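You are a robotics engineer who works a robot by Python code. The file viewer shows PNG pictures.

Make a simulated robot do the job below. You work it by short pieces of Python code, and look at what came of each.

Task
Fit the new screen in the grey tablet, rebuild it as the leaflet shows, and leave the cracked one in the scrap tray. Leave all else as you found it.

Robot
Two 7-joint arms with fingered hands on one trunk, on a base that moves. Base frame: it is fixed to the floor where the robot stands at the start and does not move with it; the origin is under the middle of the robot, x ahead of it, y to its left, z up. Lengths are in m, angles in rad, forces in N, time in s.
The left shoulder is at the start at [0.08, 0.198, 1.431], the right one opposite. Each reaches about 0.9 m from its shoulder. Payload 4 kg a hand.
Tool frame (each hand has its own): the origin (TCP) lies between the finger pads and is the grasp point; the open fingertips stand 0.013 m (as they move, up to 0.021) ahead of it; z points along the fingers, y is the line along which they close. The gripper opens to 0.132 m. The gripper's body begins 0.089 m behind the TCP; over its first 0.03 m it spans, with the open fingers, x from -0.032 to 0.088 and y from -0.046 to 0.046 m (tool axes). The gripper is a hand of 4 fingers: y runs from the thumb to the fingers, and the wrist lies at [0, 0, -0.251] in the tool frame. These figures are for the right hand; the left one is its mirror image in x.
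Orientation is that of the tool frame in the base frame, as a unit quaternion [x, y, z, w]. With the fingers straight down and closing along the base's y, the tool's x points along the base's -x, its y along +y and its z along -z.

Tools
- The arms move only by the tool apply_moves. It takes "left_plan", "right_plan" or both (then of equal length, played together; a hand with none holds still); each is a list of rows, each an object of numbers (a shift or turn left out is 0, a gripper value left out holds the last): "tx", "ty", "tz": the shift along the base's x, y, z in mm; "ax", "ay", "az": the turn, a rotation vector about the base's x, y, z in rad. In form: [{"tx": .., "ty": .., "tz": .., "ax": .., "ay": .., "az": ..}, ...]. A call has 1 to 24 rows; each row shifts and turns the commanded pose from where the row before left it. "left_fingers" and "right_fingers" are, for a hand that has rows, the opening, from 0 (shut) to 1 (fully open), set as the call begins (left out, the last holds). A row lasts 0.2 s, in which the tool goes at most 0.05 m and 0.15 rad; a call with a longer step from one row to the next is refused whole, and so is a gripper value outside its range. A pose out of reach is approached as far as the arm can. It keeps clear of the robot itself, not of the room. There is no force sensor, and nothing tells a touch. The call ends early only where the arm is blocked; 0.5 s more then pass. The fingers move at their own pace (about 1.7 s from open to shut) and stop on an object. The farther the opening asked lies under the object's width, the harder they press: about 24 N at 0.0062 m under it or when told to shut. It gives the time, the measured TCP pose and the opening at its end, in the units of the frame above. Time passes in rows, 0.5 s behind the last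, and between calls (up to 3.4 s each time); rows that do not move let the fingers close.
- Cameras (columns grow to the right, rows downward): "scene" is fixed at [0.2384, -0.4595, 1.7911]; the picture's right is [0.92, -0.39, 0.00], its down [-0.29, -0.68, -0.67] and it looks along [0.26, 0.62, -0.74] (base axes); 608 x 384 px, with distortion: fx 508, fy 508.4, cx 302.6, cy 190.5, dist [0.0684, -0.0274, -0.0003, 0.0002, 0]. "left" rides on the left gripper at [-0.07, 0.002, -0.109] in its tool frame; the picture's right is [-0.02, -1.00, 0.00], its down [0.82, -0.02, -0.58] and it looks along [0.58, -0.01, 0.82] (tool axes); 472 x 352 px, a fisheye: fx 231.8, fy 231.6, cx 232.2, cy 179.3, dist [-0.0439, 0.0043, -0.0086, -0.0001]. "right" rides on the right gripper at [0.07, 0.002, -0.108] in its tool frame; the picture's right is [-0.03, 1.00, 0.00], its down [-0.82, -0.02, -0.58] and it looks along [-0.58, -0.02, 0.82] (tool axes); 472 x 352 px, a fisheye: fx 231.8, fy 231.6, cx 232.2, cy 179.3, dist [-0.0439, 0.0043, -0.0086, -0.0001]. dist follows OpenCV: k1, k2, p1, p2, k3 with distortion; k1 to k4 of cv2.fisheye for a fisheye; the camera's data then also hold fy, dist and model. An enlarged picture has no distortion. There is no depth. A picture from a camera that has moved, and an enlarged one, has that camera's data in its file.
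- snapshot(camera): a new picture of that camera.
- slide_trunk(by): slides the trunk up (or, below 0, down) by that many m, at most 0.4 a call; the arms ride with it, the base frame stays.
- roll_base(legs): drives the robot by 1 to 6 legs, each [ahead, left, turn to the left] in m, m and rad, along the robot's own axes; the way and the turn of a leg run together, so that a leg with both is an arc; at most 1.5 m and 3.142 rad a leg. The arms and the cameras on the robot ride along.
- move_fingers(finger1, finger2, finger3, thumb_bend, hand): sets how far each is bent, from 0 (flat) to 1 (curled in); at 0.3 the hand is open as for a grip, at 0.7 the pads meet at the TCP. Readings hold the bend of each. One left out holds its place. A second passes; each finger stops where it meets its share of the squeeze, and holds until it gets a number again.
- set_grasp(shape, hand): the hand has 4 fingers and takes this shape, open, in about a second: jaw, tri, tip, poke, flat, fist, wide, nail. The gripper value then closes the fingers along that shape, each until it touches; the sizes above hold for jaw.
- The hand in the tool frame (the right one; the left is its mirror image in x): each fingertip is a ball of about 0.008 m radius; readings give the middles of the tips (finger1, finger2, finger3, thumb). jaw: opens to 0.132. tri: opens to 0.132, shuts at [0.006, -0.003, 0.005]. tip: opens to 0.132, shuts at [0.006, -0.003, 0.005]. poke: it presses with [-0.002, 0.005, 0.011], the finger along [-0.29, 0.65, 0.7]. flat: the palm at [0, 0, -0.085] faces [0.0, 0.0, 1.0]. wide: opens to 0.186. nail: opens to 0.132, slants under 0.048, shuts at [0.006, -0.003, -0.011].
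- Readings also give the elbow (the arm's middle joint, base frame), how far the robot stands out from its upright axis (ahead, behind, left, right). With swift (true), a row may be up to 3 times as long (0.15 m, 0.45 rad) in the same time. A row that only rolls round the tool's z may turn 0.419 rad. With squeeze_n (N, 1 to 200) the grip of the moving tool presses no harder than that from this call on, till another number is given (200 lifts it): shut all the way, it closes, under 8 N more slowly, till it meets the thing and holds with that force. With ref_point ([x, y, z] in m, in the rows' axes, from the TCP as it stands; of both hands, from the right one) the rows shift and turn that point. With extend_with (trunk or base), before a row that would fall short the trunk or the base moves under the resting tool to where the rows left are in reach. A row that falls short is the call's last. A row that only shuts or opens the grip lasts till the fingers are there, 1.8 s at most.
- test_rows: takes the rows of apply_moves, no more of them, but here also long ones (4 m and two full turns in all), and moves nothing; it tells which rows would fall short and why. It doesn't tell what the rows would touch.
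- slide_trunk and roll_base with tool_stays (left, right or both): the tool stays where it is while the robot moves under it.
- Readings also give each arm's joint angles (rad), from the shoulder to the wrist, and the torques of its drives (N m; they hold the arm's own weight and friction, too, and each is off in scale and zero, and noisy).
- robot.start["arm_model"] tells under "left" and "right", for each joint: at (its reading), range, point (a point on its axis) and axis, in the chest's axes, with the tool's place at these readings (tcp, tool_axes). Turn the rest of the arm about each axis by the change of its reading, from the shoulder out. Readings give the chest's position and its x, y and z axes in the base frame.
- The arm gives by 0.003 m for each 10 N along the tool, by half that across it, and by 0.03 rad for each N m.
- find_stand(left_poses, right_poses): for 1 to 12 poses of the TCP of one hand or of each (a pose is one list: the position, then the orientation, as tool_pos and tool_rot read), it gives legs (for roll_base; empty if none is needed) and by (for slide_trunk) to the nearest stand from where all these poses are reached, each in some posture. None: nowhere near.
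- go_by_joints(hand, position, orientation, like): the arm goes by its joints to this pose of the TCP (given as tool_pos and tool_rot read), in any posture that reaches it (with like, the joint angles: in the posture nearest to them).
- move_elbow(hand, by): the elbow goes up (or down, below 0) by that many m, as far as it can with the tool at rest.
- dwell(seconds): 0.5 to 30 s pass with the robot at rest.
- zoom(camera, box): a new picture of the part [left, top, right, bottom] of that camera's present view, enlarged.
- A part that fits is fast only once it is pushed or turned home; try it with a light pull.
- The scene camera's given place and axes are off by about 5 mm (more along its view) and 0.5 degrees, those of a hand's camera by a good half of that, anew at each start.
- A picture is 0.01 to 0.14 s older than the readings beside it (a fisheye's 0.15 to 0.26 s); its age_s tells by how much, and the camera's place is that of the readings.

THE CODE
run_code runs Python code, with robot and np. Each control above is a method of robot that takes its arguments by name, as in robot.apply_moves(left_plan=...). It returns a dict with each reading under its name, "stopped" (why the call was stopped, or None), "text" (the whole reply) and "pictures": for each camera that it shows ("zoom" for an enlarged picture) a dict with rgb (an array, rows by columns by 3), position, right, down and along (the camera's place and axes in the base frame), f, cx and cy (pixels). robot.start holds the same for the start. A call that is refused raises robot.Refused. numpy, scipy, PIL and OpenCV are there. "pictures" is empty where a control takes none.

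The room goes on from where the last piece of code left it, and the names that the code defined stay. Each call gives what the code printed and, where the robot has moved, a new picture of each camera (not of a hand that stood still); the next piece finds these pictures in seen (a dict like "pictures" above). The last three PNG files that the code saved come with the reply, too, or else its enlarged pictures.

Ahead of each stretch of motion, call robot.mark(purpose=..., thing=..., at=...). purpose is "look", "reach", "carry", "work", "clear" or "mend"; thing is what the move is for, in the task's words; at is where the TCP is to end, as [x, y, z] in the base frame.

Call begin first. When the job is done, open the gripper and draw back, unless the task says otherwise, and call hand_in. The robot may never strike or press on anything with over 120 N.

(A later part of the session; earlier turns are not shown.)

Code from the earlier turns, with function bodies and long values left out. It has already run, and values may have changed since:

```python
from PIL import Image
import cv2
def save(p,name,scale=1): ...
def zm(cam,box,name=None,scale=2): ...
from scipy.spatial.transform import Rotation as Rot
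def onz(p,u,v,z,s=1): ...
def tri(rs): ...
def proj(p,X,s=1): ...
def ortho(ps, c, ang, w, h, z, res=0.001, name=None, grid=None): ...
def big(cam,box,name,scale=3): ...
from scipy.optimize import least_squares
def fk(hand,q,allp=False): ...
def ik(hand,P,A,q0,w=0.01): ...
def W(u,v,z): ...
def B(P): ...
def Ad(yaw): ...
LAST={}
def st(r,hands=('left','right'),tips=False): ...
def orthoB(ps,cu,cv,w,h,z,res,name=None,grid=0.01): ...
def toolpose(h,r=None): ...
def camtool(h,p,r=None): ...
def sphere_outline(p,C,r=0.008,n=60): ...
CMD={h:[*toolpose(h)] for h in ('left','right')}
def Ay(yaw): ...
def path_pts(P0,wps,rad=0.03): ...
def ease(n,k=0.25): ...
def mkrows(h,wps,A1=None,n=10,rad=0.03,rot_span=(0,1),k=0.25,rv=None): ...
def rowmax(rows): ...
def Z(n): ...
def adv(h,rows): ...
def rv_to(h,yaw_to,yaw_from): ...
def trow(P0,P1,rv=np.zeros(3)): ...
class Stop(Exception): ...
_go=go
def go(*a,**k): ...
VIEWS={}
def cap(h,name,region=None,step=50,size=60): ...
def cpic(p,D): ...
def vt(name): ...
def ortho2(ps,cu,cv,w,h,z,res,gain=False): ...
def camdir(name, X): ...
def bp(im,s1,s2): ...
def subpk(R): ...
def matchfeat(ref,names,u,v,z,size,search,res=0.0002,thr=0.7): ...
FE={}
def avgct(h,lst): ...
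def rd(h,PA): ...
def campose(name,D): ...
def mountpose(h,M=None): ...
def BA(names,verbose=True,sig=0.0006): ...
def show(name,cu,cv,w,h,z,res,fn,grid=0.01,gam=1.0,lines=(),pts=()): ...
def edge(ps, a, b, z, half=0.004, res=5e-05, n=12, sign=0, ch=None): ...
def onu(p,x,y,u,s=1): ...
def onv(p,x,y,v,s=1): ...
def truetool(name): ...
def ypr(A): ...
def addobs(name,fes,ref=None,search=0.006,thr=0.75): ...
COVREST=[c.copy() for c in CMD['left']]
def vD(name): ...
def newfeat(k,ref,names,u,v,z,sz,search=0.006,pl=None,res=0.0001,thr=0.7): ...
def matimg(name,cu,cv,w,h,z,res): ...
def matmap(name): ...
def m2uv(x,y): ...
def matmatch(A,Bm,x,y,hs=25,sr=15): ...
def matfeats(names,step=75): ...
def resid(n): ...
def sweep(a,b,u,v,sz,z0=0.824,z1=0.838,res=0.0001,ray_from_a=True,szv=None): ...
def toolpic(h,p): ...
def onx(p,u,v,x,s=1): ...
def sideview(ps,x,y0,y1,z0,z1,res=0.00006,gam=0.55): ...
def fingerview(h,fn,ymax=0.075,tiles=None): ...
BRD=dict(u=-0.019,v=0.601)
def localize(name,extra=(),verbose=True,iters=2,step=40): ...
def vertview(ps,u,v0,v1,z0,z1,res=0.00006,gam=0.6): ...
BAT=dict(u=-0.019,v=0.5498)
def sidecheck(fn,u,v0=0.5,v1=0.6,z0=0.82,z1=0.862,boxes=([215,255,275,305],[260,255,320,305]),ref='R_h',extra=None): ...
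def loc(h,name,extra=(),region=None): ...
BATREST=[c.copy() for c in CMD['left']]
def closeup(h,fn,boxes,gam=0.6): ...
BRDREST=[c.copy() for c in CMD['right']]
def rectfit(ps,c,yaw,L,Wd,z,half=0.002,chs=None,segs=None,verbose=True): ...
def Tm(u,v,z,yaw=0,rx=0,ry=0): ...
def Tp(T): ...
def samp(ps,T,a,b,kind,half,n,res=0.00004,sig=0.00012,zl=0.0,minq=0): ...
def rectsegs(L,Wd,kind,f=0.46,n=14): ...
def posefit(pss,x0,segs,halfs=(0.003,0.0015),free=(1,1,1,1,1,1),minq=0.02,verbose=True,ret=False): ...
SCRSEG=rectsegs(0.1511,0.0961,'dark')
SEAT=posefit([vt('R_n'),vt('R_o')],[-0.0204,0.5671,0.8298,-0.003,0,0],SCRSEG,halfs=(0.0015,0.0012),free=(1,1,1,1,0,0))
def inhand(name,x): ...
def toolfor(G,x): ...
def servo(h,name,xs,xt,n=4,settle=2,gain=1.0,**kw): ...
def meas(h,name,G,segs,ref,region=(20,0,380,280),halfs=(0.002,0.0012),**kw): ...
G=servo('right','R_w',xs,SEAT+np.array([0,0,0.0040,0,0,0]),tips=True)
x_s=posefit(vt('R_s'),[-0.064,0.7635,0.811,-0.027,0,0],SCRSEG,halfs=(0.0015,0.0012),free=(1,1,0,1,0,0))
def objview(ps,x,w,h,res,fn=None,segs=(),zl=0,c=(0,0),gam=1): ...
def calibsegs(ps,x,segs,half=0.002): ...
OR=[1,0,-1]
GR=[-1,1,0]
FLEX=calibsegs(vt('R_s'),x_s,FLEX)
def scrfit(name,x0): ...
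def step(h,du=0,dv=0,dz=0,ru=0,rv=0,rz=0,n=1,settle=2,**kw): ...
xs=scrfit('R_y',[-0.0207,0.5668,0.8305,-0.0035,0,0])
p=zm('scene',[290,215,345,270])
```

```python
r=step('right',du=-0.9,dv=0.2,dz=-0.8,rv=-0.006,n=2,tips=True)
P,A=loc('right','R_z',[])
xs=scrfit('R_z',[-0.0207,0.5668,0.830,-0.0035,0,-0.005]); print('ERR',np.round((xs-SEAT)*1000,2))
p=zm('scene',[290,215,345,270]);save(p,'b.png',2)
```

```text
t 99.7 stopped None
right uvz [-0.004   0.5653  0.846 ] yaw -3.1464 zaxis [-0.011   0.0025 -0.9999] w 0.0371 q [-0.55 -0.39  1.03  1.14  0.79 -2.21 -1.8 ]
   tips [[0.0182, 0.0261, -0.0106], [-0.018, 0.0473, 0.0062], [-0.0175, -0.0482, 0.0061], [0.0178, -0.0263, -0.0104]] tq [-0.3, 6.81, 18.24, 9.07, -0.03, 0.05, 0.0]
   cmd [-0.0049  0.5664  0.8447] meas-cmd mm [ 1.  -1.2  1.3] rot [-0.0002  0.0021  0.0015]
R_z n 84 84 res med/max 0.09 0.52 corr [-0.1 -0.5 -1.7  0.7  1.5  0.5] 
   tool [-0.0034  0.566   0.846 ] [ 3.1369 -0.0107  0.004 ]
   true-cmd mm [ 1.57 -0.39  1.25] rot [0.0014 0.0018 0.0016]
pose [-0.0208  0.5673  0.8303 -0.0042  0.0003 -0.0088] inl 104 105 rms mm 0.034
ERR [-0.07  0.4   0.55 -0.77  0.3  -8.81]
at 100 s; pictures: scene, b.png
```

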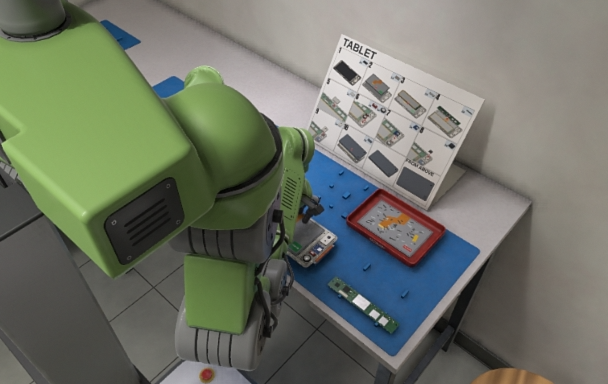

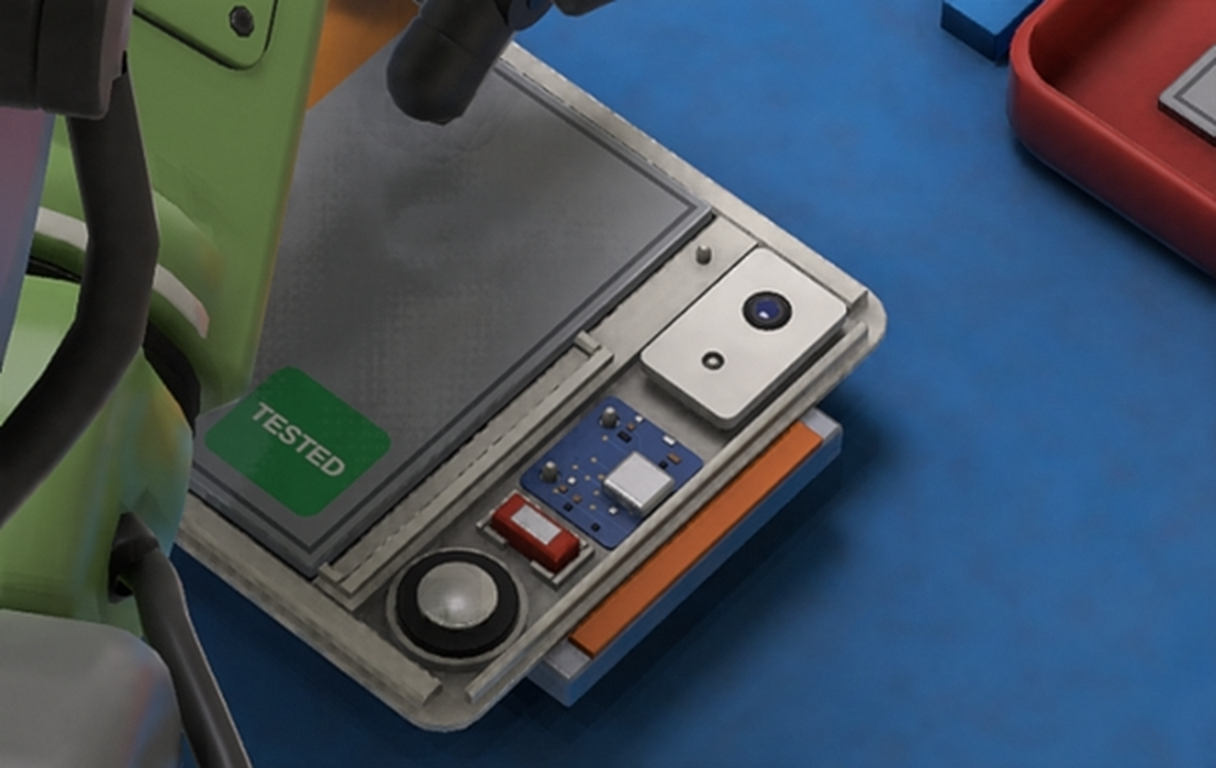

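```python
r=step('right',du=0.5,dv=-0.4,dz=-3.6,rv=0.012,n=3,tips=True)
P,A=loc('right','R_aa',[])
xs=scrfit('R_aa',[-0.0207,0.5669,0.830,-0.0035,0,-0.003]); print('ERR',np.round((xs-SEAT)*1000,2))
p=zm('scene',[290,215,345,270]);save(p,'b.png',2)
```

```text
t 100.8 stopped None
right uvz [-0.0039  0.5673  0.846 ] yaw -3.1464 zaxis [-0.0255  0.0028 -0.9997] w 0.0371 q [-0.54 -0.39  1.02  1.14  0.79 -2.2  -1.81]
   tips [[0.0182, 0.0261, -0.0106], [-0.0175, 0.0478, 0.0063], [-0.0177, -0.0483, 0.0049], [0.0178, -0.0263, -0.0104]] tq [0.21, 5.98, 14.71, 6.01, 0.26, 0.31, -0.08]
   cmd [-0.0044  0.566   0.8411] meas-cmd mm [0.5 1.3 4.9] rot [0.0002 0.0046 0.0016]
R_aa n 83 83 res med/max 0.09 0.57 corr [ 3.5  0.2 -0.6  0.8  1.3  1. ] 
   tool [-0.0032  0.566   0.845 ] [ 3.1367 -0.0216  0.0016]
   true-cmd mm [1.27 0.01 3.87] rot [-0.0011  0.0007  0.0015]
pose [-0.0208  0.5669  0.8296 -0.0047  0.0004 -0.0001] inl 105 105 rms mm 0.038
ERR [-0.01  0.03 -0.05 -1.24  0.41 -0.12]
at 101 s; pictures: scene, b.png
```

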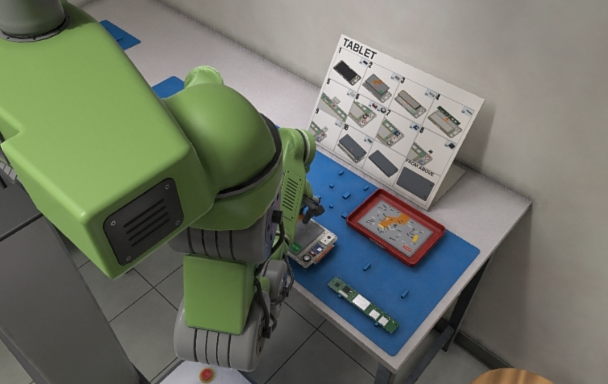

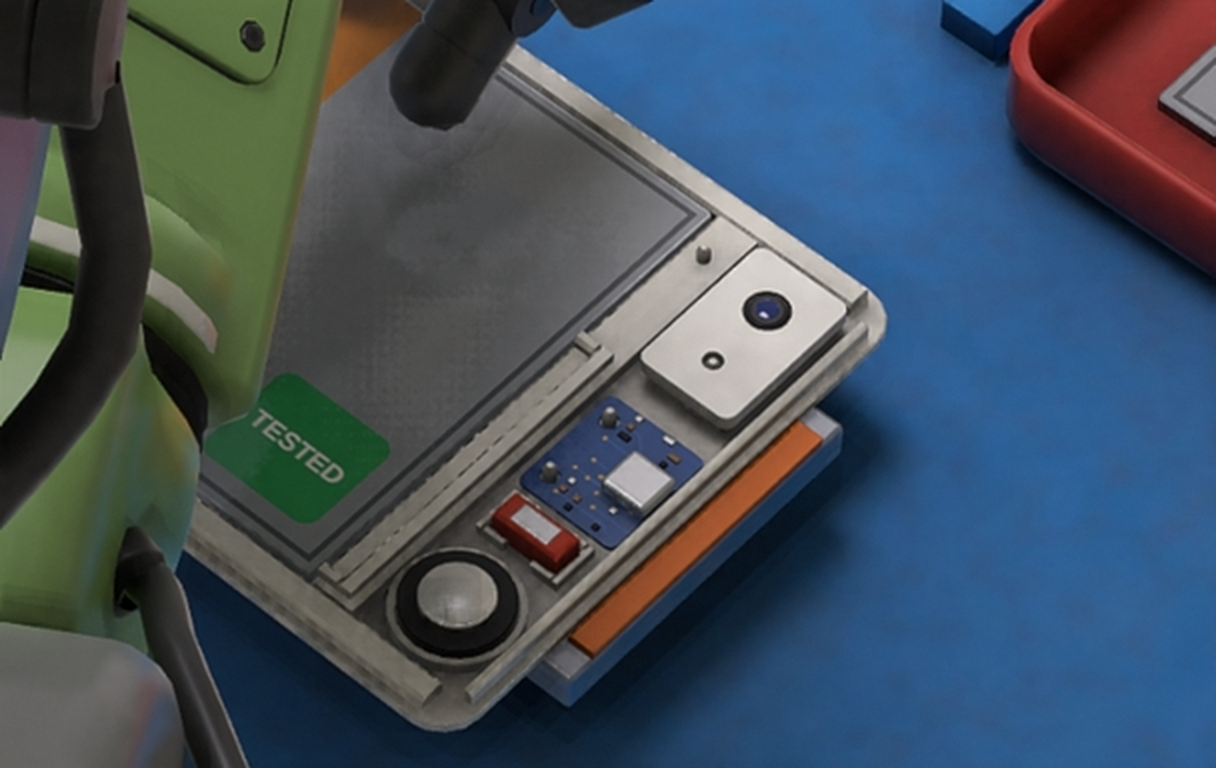

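```python
r=step('right',dz=3.0,rv=-0.01,n=2,settle=0)
robot.mark(purpose='clear',thing='new screen',at=list(W(0.19,0.57,0.875)))
r=robot.move_fingers(finger2=0.41,finger3=0.41,hand='right'); st(r,['right'],True); print(r['right_bend'])
r=robot.dwell(seconds=0.5); st(r,['right'],True)
P,A=loc('right','R_ab',[])
xs=scrfit('R_ab',[-0.0207,0.5669,0.8297,-0.0035,0,0]); print('ERR',np.round((xs-SEAT)*1000,2))
FO=[s for s in FLEX if s[2]==OR]
for n in ('R_n','R_o'):
    x=posefit(vt(n),SEAT,FO+SCRSEG,halfs=(0.0014,0.001))
x=posefit(vt('R_ab'),SEAT,FO+SCRSEG,halfs=(0.0014,0.001))
show('R_ab',-0.007,0.566,0.224,0.14,0.8297,0.00016,'a.png');
```

```text
t 101.5 stopped None
right uvz [-0.004   0.5674  0.8463] yaw -3.1453 zaxis [-0.0127  0.0014 -0.9999] w 0.0371 q [-0.55 -0.38  1.03  1.13  0.79 -2.21 -1.8 ]
   cmd [-0.0044  0.566   0.8441] meas-cmd mm [0.4 1.3 2.2] rot [-0.0012  0.0018  0.0026]
t 102.3 stopped None
right uvz [-0.0038  0.5668  0.846 ] yaw -3.1453 zaxis [-0.0117 -0.0003 -0.9999] w 0.0372 q [-0.55 -0.38  1.03  1.13  0.79 -2.21 -1.8 ]
   tips [[0.0182, 0.0261, -0.0106], [-0.0179, 0.0574, 0.0042], [-0.0179, -0.0571, 0.005], [0.0178, -0.0263, -0.0104]] tq [-0.46, 6.44, 17.52, 8.92, -0.13, 0.07, 0.0]
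[0.63, 0.4, 0.4, 0.4]
t 102.8 stopped None
right uvz [-0.0038  0.5668  0.846 ] yaw -3.1453 zaxis [-0.0117 -0.0003 -0.9999] w 0.0373 q [-0.55 -0.38  1.03  1.13  0.79 -2.21 -1.8 ]
   tips [[0.0182, 0.0261, -0.0106], [-0.0181, 0.0551, 0.0045], [-0.0179, -0.0571, 0.005], [0.0178, -0.0263, -0.0104]] tq [-0.11, 7.05, 17.73, 8.44, -0.08, 0.0, -0.02]
R_ab n 84 84 res med/max 0.09 0.47 corr [ 0.7 -0.1 -0.  -0.5  0.1  0.3] 
   tool [-0.0031  0.5658  0.845 ] [ 3.1367 -0.0102 -0.0001]
   true-cmd mm [ 1.33 -0.19  0.89] rot [-0.0027 -0.0007  0.0015]
pose [-0.0208  0.5669  0.8297 -0.0047 -0.0001 -0.0006] inl 107 107 rms mm 0.039
ERR [-0.02 -0.02  0.04 -1.24 -0.09 -0.65]
pose [-0.0208  0.5669  0.8298 -0.0036 -0.0006 -0.0006] inl 85 86 rms mm 0.032
pose [-0.0208  0.5669  0.8297 -0.0035 -0.0001 -0.0004] inl 84 84 rms mm 0.042
pose [-0.0208  0.5669  0.8297 -0.0046 -0.     -0.0005] inl 87 87 rms mm 0.041
at 103 s; pictures: scene, a.png
```

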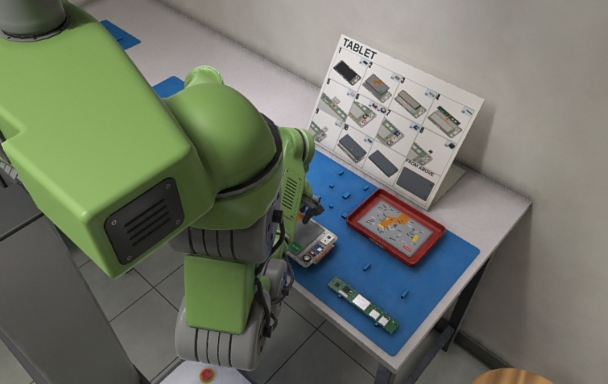

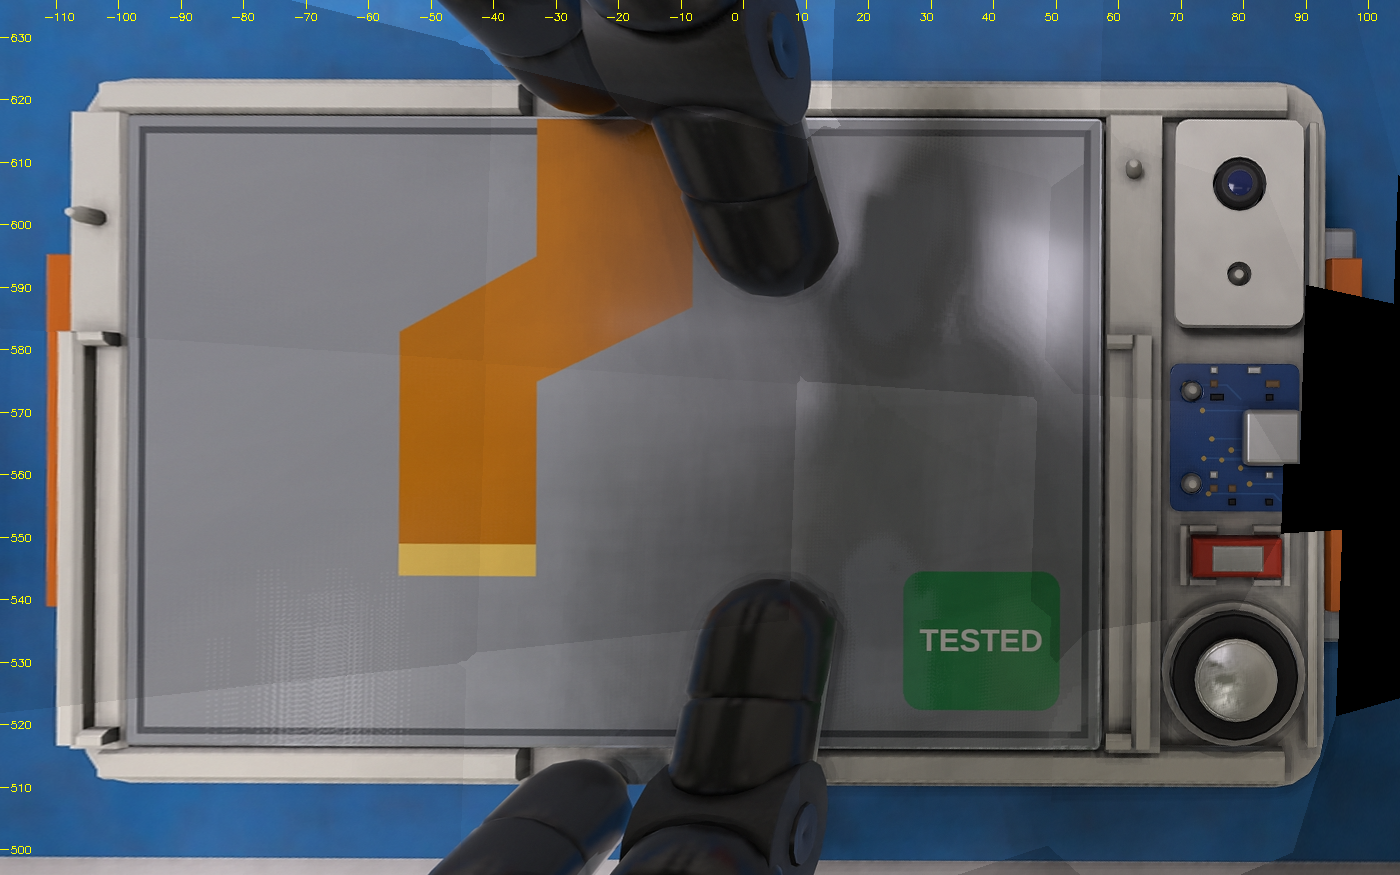

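```python
for n in ('R_n','R_o','R_p','R_q'):
    x=posefit(vt(n),SEAT,FO+SCRSEG,halfs=(0.0014,0.001),verbose=False); print(n,np.round((x-SEAT)*1000,2))
for n in ('R_j','R_k','R_l'):
    x=posefit(vt(n),SEAT,FO[:3]+SCRSEG[1:],halfs=(0.0014,0.001),verbose=False,free=(1,1,1,1,0,0)); print(n,np.round((x-SEAT)*1000,2))
```

```text
R_n [ 0.    0.04  0.06 -0.1  -0.63 -0.6 ]
R_o [-0.01 -0.   -0.   -0.05 -0.14 -0.45]
R_p [-0.    0.    0.03 -0.04 -0.38 -0.55]
R_q [-0.   -0.    0.   -0.1   0.43 -0.33]
R_j [-0.02 -0.06  0.04 -0.3   0.    0.  ]
R_k [-0.07 -0.06 -0.   -0.54  0.    0.  ]
R_l [-0.07 -0.08  0.   -0.61  0.    0.  ]
at 103 s; pictures: none, as the robot has not moved
```

```python
import inspect
ps=robot.snapshot(camera='scene')['pictures']['scene']; save(ps,'s.png',2)
pl=robot.snapshot(camera='left')['pictures']['left']; save(pl,'l.png',2)
pr=robot.snapshot(camera='right')['pictures']['right']; save(pr,'r.png',2)
print(list(VIEWS.keys()))
print(FE)
print(BATREST,BRDREST,COVREST)
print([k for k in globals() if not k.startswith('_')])
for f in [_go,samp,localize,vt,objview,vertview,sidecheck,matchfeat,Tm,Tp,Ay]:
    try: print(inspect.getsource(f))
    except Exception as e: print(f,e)
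```

```text
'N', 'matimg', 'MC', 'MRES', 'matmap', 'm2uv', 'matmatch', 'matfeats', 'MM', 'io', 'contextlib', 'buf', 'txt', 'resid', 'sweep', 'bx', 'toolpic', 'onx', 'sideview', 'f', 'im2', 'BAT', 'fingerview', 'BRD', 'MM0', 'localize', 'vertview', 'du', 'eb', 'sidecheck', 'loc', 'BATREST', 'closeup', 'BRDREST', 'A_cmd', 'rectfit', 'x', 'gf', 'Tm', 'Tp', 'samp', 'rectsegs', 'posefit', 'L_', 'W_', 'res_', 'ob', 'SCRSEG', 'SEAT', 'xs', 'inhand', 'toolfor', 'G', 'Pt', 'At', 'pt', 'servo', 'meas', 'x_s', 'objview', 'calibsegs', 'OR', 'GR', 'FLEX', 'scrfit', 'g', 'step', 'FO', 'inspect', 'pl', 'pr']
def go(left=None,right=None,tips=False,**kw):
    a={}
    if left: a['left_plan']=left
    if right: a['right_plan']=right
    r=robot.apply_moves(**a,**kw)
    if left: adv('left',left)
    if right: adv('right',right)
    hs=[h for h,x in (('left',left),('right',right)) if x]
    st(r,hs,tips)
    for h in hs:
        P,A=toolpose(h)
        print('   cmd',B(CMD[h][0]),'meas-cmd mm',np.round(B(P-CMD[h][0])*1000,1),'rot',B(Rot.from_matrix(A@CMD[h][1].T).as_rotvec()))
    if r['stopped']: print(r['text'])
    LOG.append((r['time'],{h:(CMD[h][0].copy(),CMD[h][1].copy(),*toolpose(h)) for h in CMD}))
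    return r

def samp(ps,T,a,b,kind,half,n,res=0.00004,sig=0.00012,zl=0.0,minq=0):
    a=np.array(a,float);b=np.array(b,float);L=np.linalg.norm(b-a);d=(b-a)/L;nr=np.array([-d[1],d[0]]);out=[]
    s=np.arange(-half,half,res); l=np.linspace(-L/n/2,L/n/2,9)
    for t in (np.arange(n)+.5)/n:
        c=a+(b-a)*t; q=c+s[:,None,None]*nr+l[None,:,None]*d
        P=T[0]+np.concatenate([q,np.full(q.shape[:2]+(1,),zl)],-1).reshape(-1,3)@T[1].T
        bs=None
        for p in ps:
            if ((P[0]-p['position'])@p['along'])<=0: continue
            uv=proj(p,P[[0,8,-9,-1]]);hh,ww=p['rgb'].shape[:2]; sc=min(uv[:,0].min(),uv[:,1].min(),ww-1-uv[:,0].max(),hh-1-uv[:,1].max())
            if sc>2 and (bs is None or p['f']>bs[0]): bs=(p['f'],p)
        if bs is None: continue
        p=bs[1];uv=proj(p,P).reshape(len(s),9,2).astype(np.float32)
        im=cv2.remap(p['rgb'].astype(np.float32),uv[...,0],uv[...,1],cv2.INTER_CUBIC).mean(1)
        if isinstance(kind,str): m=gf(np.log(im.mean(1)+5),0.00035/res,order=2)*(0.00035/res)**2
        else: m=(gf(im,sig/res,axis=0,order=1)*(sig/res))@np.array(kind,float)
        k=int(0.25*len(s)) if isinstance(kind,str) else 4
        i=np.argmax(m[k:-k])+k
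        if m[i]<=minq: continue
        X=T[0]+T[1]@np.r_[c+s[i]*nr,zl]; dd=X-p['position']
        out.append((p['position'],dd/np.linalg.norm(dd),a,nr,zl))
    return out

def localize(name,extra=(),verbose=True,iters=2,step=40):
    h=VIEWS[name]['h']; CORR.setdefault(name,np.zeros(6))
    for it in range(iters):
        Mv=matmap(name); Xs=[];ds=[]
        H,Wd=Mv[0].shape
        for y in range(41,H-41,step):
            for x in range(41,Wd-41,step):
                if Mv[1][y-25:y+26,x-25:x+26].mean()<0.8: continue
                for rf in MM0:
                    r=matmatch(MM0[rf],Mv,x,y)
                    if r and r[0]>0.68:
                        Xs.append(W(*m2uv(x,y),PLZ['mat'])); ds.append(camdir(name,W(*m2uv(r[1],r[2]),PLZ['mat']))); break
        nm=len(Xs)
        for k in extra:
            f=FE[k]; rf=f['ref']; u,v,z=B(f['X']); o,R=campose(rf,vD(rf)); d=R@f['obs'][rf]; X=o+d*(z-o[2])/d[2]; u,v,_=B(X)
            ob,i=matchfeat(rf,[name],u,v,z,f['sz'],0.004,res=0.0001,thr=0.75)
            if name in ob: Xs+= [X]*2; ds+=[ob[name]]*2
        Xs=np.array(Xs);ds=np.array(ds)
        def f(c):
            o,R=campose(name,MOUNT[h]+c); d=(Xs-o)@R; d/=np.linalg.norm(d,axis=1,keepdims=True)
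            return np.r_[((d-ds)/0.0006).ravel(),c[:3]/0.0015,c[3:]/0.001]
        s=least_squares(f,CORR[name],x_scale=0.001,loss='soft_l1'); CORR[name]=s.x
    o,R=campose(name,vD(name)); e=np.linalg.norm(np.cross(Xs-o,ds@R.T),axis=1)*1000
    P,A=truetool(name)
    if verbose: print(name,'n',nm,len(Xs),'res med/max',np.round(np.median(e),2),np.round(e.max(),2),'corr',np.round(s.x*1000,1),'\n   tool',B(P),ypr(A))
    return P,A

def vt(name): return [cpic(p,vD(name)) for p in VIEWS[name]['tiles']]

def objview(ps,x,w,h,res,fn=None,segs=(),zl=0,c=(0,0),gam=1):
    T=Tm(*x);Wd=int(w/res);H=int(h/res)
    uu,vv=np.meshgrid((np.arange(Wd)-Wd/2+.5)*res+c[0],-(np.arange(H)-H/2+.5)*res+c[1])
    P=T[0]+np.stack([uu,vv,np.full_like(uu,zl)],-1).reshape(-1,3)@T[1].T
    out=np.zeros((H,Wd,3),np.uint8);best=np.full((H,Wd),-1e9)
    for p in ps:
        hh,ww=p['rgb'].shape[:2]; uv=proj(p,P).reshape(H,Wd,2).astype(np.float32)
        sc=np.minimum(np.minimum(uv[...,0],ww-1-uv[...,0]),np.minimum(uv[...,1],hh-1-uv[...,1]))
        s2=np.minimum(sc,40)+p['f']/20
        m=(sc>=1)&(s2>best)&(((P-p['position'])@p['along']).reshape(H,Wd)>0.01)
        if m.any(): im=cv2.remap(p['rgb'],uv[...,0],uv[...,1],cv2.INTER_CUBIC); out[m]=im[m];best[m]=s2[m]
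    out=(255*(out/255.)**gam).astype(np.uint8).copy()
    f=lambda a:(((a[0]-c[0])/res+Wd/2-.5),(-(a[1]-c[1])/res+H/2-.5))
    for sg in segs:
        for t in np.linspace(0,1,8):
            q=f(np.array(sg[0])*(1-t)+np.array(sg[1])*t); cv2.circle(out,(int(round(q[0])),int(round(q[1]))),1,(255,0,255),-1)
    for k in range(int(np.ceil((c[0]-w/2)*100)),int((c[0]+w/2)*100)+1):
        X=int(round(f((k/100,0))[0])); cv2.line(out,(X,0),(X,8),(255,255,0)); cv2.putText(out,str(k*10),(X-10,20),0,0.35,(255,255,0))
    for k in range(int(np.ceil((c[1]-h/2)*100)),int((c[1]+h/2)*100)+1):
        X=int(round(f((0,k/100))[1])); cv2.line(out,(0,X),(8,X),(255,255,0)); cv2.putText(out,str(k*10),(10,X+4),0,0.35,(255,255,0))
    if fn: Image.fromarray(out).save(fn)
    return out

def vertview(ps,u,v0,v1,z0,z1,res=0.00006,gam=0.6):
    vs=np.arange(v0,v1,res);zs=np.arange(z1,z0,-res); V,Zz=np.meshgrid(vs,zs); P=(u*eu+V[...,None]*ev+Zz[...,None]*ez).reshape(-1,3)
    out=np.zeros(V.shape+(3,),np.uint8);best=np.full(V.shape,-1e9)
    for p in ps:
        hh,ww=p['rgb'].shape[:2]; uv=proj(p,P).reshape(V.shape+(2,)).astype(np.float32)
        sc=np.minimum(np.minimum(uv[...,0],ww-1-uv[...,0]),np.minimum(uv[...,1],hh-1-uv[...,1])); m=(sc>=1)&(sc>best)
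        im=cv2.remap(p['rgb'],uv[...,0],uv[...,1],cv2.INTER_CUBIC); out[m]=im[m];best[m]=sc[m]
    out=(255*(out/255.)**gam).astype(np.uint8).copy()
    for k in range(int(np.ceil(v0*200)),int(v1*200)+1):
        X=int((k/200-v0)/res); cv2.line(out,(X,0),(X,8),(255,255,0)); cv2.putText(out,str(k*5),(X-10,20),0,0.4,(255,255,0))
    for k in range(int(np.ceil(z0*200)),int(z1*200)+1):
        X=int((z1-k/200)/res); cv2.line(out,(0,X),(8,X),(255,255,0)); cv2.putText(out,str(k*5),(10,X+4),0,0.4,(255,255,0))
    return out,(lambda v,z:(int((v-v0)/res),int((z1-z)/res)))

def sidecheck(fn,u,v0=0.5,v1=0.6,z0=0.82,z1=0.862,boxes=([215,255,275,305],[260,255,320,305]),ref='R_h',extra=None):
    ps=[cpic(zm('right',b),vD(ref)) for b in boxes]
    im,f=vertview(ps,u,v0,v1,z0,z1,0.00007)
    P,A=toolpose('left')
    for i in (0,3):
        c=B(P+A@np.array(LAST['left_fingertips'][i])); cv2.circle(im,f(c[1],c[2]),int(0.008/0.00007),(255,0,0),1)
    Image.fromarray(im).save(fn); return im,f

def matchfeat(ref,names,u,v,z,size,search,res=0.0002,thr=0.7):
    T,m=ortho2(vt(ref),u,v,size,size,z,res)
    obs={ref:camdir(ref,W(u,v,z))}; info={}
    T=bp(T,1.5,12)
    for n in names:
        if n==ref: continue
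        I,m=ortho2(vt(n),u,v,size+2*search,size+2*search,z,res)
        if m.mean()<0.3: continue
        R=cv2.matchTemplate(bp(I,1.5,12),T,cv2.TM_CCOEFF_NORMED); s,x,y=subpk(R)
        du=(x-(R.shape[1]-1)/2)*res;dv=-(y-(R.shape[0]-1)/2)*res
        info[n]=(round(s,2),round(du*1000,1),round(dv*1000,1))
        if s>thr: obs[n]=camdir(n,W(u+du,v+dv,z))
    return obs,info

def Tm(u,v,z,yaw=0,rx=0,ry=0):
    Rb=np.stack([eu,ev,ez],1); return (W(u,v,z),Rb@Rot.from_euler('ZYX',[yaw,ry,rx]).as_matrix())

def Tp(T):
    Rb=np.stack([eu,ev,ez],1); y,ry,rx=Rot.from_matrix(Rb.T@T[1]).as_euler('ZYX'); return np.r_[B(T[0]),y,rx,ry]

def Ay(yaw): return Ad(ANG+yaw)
at 103 s; pictures: s.png, l.png, r.png
```

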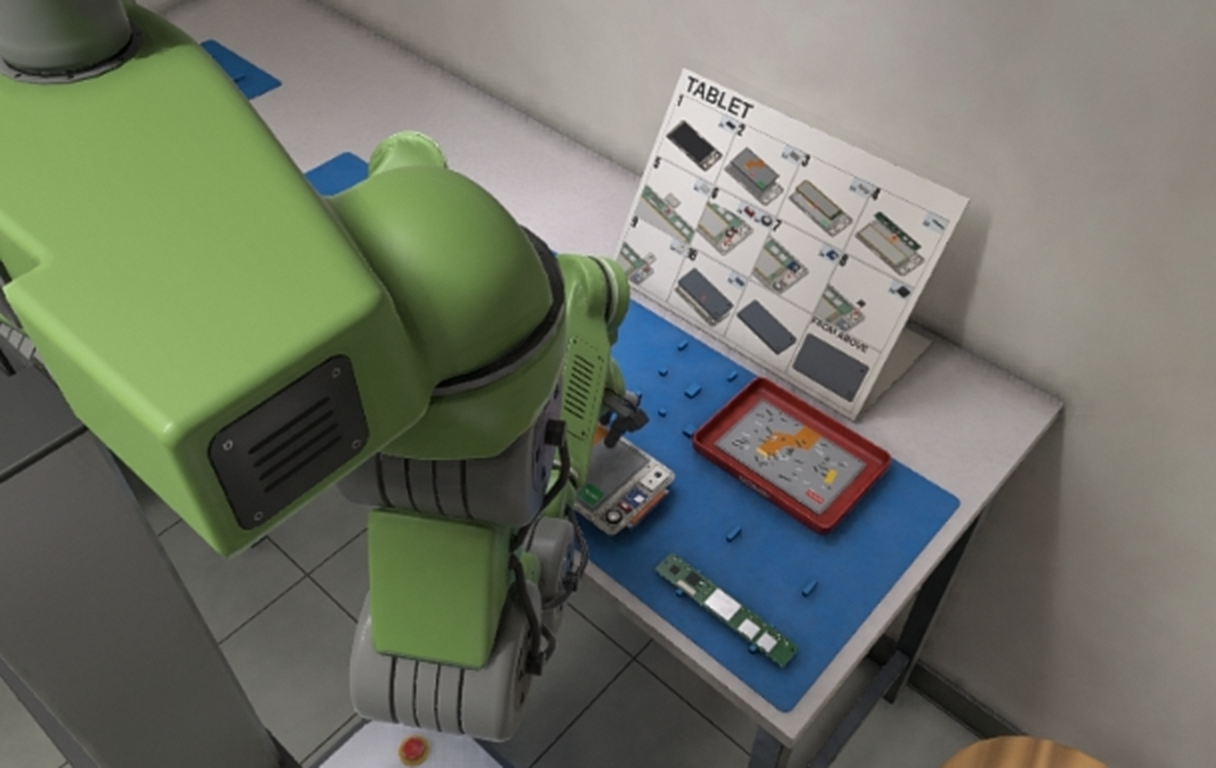

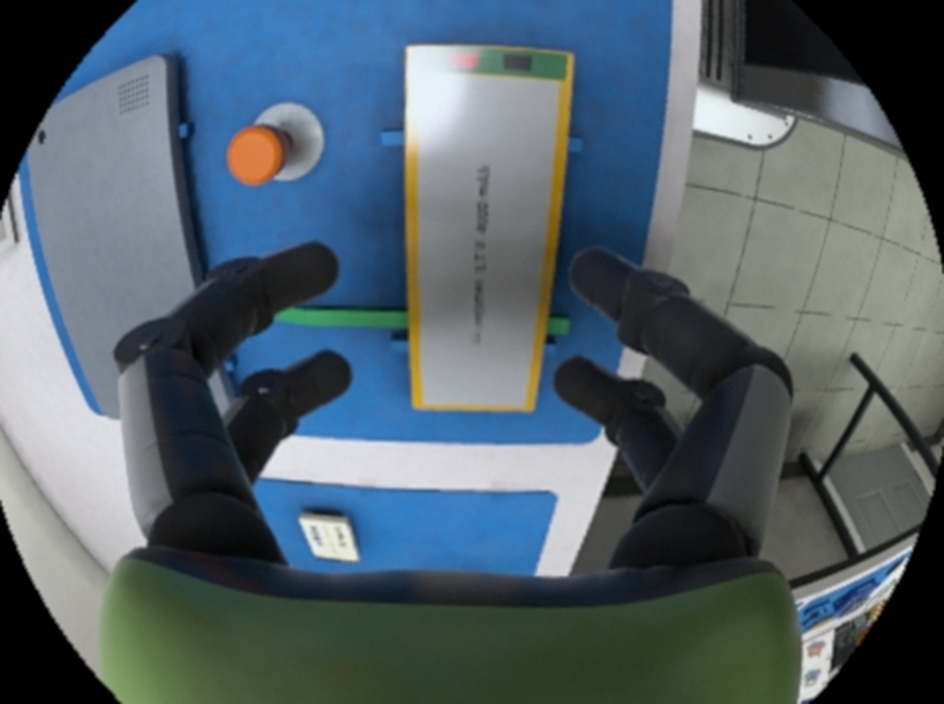

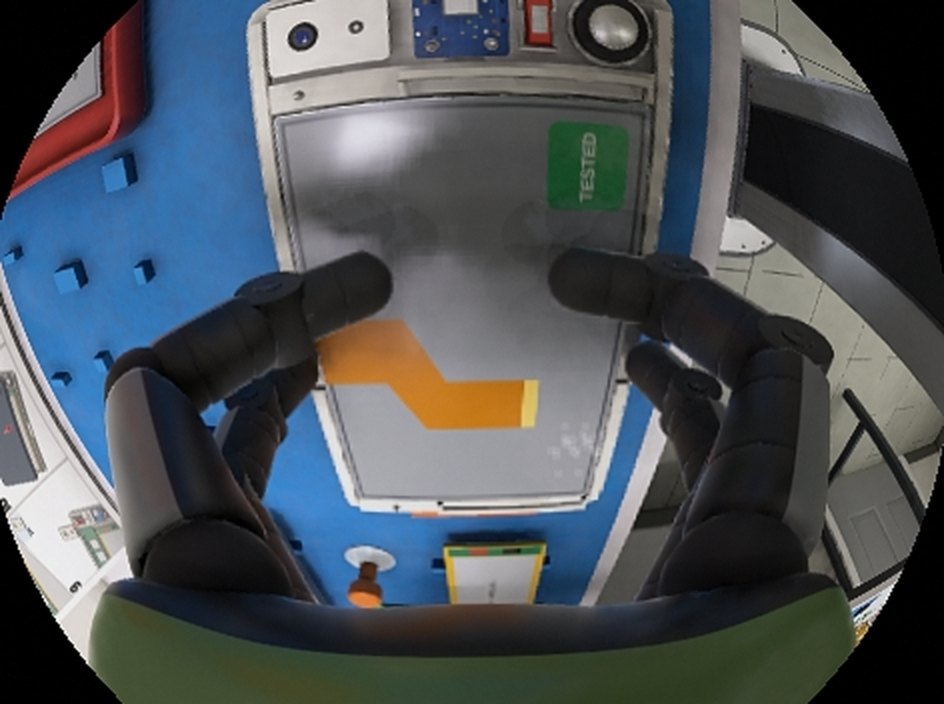

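```python
print(list(VIEWS.keys()))
for k,v in FE.items(): print(k,B(v['X']),v['ref'],v['sz'])
print(BATREST,BRDREST,COVREST)
print(BAT,BRD)
for h in ('left','right'):
    P,A=toolpose(h)
    print(h,B(P),[np.round(B(P+A@np.array(t)),4) for t in LAST[h+'_fingertips']], LAST[h+'_fingertips'])
print(LAST.keys())
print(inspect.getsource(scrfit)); print(OR,GR)
P,A=loc('left','L_m',region=(110,0,380,280))
show('L_m',-0.252,0.557,0.19,0.09,0.8116,0.00016,'a.png')
```

```text
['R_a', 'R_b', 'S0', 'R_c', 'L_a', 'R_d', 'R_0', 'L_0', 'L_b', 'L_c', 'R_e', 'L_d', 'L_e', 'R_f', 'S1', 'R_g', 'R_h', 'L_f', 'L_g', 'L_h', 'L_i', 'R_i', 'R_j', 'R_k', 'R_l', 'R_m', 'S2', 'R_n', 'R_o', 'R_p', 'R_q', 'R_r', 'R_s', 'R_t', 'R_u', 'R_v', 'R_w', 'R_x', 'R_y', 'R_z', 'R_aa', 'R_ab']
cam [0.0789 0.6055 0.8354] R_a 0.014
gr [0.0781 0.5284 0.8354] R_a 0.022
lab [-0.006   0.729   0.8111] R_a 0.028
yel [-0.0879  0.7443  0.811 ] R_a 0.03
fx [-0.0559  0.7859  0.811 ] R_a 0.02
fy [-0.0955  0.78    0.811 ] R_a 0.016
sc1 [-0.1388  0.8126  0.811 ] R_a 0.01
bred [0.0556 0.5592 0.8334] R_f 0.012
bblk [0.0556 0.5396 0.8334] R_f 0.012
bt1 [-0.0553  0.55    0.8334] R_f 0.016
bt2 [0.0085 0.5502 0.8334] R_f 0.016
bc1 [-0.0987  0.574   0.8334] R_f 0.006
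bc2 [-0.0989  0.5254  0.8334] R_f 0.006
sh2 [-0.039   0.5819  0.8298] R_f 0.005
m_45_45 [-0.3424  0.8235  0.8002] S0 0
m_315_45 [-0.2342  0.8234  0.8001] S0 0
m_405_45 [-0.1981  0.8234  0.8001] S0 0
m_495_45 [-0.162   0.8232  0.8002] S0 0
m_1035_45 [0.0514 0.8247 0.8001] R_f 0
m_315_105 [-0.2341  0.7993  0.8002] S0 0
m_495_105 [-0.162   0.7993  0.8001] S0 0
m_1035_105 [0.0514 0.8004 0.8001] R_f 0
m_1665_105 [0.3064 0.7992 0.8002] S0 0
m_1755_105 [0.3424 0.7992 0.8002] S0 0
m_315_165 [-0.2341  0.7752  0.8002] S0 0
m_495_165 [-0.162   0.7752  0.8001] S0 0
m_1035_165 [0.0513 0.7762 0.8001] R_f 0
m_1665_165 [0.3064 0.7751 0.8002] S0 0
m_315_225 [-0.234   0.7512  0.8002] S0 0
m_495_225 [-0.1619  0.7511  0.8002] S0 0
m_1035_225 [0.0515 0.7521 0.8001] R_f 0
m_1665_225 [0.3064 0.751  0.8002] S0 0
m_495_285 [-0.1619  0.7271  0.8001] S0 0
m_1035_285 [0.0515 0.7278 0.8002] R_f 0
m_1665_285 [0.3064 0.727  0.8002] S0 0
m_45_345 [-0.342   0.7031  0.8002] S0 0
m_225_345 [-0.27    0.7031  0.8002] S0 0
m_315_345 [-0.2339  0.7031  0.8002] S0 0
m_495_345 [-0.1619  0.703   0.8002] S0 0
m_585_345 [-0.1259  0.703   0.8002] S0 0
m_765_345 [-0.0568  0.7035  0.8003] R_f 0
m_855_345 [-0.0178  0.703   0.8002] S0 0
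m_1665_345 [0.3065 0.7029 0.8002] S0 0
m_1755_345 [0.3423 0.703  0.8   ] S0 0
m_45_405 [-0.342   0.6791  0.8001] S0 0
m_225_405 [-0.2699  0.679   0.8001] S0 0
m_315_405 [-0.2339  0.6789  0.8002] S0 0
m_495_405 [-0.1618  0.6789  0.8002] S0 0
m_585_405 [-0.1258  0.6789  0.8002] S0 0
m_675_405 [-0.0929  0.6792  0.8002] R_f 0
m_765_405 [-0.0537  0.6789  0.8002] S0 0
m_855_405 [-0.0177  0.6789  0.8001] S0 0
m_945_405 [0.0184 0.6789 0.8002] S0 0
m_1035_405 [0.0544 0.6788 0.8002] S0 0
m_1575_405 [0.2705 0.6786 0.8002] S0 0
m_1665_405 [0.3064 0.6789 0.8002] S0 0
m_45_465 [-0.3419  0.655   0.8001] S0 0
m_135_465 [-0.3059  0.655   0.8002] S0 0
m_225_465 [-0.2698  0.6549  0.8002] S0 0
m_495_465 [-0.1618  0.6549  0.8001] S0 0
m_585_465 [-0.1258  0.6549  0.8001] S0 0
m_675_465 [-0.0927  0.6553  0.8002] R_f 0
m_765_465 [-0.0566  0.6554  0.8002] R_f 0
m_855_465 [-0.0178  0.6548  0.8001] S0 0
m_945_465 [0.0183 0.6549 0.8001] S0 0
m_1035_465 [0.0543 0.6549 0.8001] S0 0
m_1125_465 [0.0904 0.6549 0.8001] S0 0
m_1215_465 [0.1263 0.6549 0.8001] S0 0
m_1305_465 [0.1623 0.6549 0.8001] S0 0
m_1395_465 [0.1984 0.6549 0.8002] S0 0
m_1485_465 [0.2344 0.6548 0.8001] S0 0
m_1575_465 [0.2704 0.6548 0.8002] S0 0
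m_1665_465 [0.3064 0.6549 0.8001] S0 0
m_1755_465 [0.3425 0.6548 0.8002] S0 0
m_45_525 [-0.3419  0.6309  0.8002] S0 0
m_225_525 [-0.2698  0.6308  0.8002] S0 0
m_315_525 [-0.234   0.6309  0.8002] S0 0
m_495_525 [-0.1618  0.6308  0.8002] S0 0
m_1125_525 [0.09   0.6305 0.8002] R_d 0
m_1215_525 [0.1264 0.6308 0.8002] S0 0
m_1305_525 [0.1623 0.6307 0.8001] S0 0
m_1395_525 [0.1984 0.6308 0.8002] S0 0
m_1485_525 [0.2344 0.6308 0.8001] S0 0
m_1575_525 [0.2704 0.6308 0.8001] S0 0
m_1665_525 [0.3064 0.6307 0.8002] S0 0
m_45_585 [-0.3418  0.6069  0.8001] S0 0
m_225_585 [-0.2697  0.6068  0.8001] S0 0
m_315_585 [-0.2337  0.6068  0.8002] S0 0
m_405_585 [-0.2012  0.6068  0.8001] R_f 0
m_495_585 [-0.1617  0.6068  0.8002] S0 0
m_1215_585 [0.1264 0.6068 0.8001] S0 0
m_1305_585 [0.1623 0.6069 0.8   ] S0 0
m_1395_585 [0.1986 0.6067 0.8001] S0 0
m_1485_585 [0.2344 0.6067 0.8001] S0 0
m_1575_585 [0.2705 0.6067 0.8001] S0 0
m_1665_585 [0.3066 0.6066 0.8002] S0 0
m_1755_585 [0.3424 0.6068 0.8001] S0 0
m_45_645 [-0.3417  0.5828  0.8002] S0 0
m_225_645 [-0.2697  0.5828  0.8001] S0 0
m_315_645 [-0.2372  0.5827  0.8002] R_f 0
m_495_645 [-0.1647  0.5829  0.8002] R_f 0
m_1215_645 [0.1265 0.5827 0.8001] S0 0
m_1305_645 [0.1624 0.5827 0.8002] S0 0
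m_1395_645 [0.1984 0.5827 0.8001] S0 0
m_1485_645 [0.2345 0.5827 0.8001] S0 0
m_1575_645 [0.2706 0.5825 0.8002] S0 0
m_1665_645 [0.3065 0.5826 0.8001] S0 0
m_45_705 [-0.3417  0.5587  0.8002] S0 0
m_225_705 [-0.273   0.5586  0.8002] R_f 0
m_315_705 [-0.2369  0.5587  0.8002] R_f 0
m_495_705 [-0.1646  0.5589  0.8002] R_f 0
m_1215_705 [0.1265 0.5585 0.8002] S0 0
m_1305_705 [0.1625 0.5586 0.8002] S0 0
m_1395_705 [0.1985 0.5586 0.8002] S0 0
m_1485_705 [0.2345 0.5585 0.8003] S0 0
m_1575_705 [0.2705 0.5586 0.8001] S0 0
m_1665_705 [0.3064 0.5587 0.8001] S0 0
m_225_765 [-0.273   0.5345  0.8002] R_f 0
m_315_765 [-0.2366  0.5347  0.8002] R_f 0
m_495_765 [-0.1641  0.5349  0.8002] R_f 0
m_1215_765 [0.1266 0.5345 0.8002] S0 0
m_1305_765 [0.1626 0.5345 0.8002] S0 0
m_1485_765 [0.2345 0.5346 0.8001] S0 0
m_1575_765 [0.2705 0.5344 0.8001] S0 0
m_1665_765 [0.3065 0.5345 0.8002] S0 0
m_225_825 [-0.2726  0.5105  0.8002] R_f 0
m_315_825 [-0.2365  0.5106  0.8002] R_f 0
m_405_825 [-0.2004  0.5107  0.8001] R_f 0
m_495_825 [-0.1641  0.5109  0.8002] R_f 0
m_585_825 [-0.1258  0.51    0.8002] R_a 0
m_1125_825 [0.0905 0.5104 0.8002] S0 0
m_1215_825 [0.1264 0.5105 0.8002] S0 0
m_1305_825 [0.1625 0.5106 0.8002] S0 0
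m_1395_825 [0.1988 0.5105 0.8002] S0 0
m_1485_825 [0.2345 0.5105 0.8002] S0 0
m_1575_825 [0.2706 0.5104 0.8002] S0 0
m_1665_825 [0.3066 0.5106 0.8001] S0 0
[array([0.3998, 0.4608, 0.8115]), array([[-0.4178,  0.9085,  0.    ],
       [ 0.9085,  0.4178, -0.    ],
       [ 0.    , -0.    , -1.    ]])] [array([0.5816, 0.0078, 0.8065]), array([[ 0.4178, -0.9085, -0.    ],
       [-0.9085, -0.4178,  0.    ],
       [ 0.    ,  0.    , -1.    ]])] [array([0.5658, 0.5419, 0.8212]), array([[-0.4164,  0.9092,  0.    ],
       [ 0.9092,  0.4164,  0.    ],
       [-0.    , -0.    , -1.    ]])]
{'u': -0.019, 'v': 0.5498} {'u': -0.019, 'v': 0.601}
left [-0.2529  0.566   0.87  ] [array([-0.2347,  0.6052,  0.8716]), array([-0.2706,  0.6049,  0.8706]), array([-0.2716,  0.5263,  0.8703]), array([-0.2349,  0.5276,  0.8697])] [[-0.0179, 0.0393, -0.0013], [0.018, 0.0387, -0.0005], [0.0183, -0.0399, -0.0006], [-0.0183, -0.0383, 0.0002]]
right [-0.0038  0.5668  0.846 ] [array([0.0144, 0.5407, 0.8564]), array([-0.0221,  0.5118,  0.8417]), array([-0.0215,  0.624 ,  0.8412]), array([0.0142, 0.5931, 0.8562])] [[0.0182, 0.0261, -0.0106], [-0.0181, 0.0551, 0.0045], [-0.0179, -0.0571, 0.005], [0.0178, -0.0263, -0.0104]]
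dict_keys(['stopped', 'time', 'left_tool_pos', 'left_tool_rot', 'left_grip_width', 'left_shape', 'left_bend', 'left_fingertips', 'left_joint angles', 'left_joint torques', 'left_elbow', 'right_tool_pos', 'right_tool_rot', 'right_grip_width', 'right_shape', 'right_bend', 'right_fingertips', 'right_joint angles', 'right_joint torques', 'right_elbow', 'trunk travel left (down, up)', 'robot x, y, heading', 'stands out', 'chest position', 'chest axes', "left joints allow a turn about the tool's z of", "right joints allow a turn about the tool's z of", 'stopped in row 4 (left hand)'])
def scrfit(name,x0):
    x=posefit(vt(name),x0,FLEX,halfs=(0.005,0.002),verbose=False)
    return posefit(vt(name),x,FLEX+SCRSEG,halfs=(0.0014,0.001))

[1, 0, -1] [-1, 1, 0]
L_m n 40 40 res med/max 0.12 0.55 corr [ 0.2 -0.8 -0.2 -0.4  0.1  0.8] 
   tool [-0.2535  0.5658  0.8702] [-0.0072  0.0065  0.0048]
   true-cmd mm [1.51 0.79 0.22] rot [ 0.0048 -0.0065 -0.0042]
at 103 s; pictures: a.png
```

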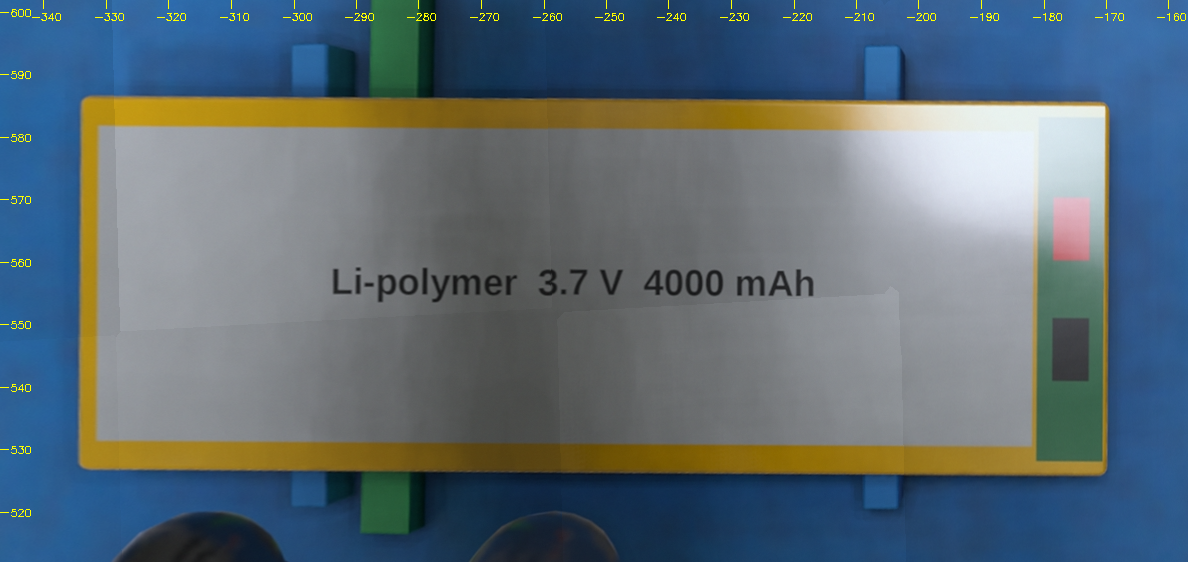

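```python
YG=[1,0.5,-1.5]   # yellow on left
# inner yellow/grey edges (yellow on the left of travel) + pads
bseg=[((-0.075,0.0253),(0.040,0.0253),YG,16),((0.065,-0.0253),(-0.075,-0.0253),YG,16),((-0.0795,-0.022),(-0.0795,0.022),YG,10)]
RD=[1.5,-1,-0.5]; DK=[-0.3,-1,-0.3]
def pad(c,w,h,k,n=3):
    x,y=c; return [((x-w*.35,y-h/2),(x+w*.35,y-h/2),k,2),((x+w/2,y-h*.4),(x+w/2,y+h*.4),k,4),((x+w*.35,y+h/2),(x-w*.35,y+h/2),k,2),((x-w/2,y+h*.4),(x-w/2,y-h*.4),k,4)]
bseg+=pad((0.0763,0.0097),0.006,0.01,RD)+pad((0.0763,-0.0097),0.006,0.01,[0.5,-1.5,0.3])
xb=posefit(vt('L_m'),[-0.252,0.556,0.8116,-0.006,0,0],bseg,halfs=(0.002,0.001),free=(1,1,0,1,0,0))
BSEG=calibsegs(vt('L_m'),xb,bseg,half=0.001)
xb=posefit(vt('L_m'),xb,BSEG,halfs=(0.001,))
for n in ['R_f','R_e','L_f','L_h']:
    print(n); posefit(vt(n),[-0.0207,0.55,0.8334,-0.0035,0,0],BSEG,halfs=(0.0015,0.001));posefit(vt(n),[-0.0207,0.55,0.8334,-0.0035,0,0],BSEG,halfs=(0.0015,0.001),free=(1,1,0,1,0,0))
objview(vt('R_f'),[-0.0207,0.55,0.8334,-0.0035,0,0],0.2,0.09,0.00016,'a.png',segs=BSEG)
show('R_ab',-0.015,0.566,0.21,0.13,0.8305,0.00017,'b.png',gam=0.8)
```

```text
pose [-0.252   0.5561  0.8116 -0.0052  0.      0.    ] inl 59 66 rms mm 0.076
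[-0.04 -0.02] 0.011 16 | [-0.11 -0.19] 0.009 16 | [0.02 0.11] 0.025 10 | [-0.12  0.  ] 0.0 2 | [ 0.03 -0.05] 0.01 4 | [ 0.06 -0.08] 0.0 2 | [0.16 0.  ] 0.0 4 | [0. 0.] 0.0 2 | [ 0. -0.] 0.0 4 | [-0.04  0.  ] 0.0 2 | [ 0.15 -0.05] 0.01 4 | 
pose [-0.252   0.5561  0.8116 -0.0052  0.0002  0.0002] inl 66 66 rms mm 0.019
R_f
pose [-0.0207  0.5497  0.833  -0.0034 -0.004   0.0032] inl 66 66 rms mm 0.02
pose [-0.0207  0.5498  0.8334 -0.0024  0.      0.    ] inl 64 66 rms mm 0.051
R_e
pose [-0.021   0.5498  0.8331 -0.0024 -0.0018  0.0004] inl 64 66 rms mm 0.05
pose [-0.0206  0.5498  0.8334 -0.0024  0.      0.    ] inl 63 66 rms mm 0.055
L_f
pose [-0.0206  0.5497  0.8332 -0.0036 -0.0032  0.0023] inl 55 55 rms mm 0.034
pose [-0.0206  0.5498  0.8334 -0.0026  0.      0.    ] inl 55 55 rms mm 0.05
L_h
pose [-0.0206  0.5498  0.8332 -0.0023 -0.0004  0.0015] inl 66 66 rms mm 0.02
pose [-0.0206  0.5498  0.8334 -0.0021  0.      0.    ] inl 66 66 rms mm 0.054
at 103 s; pictures: a.png, b.png
```

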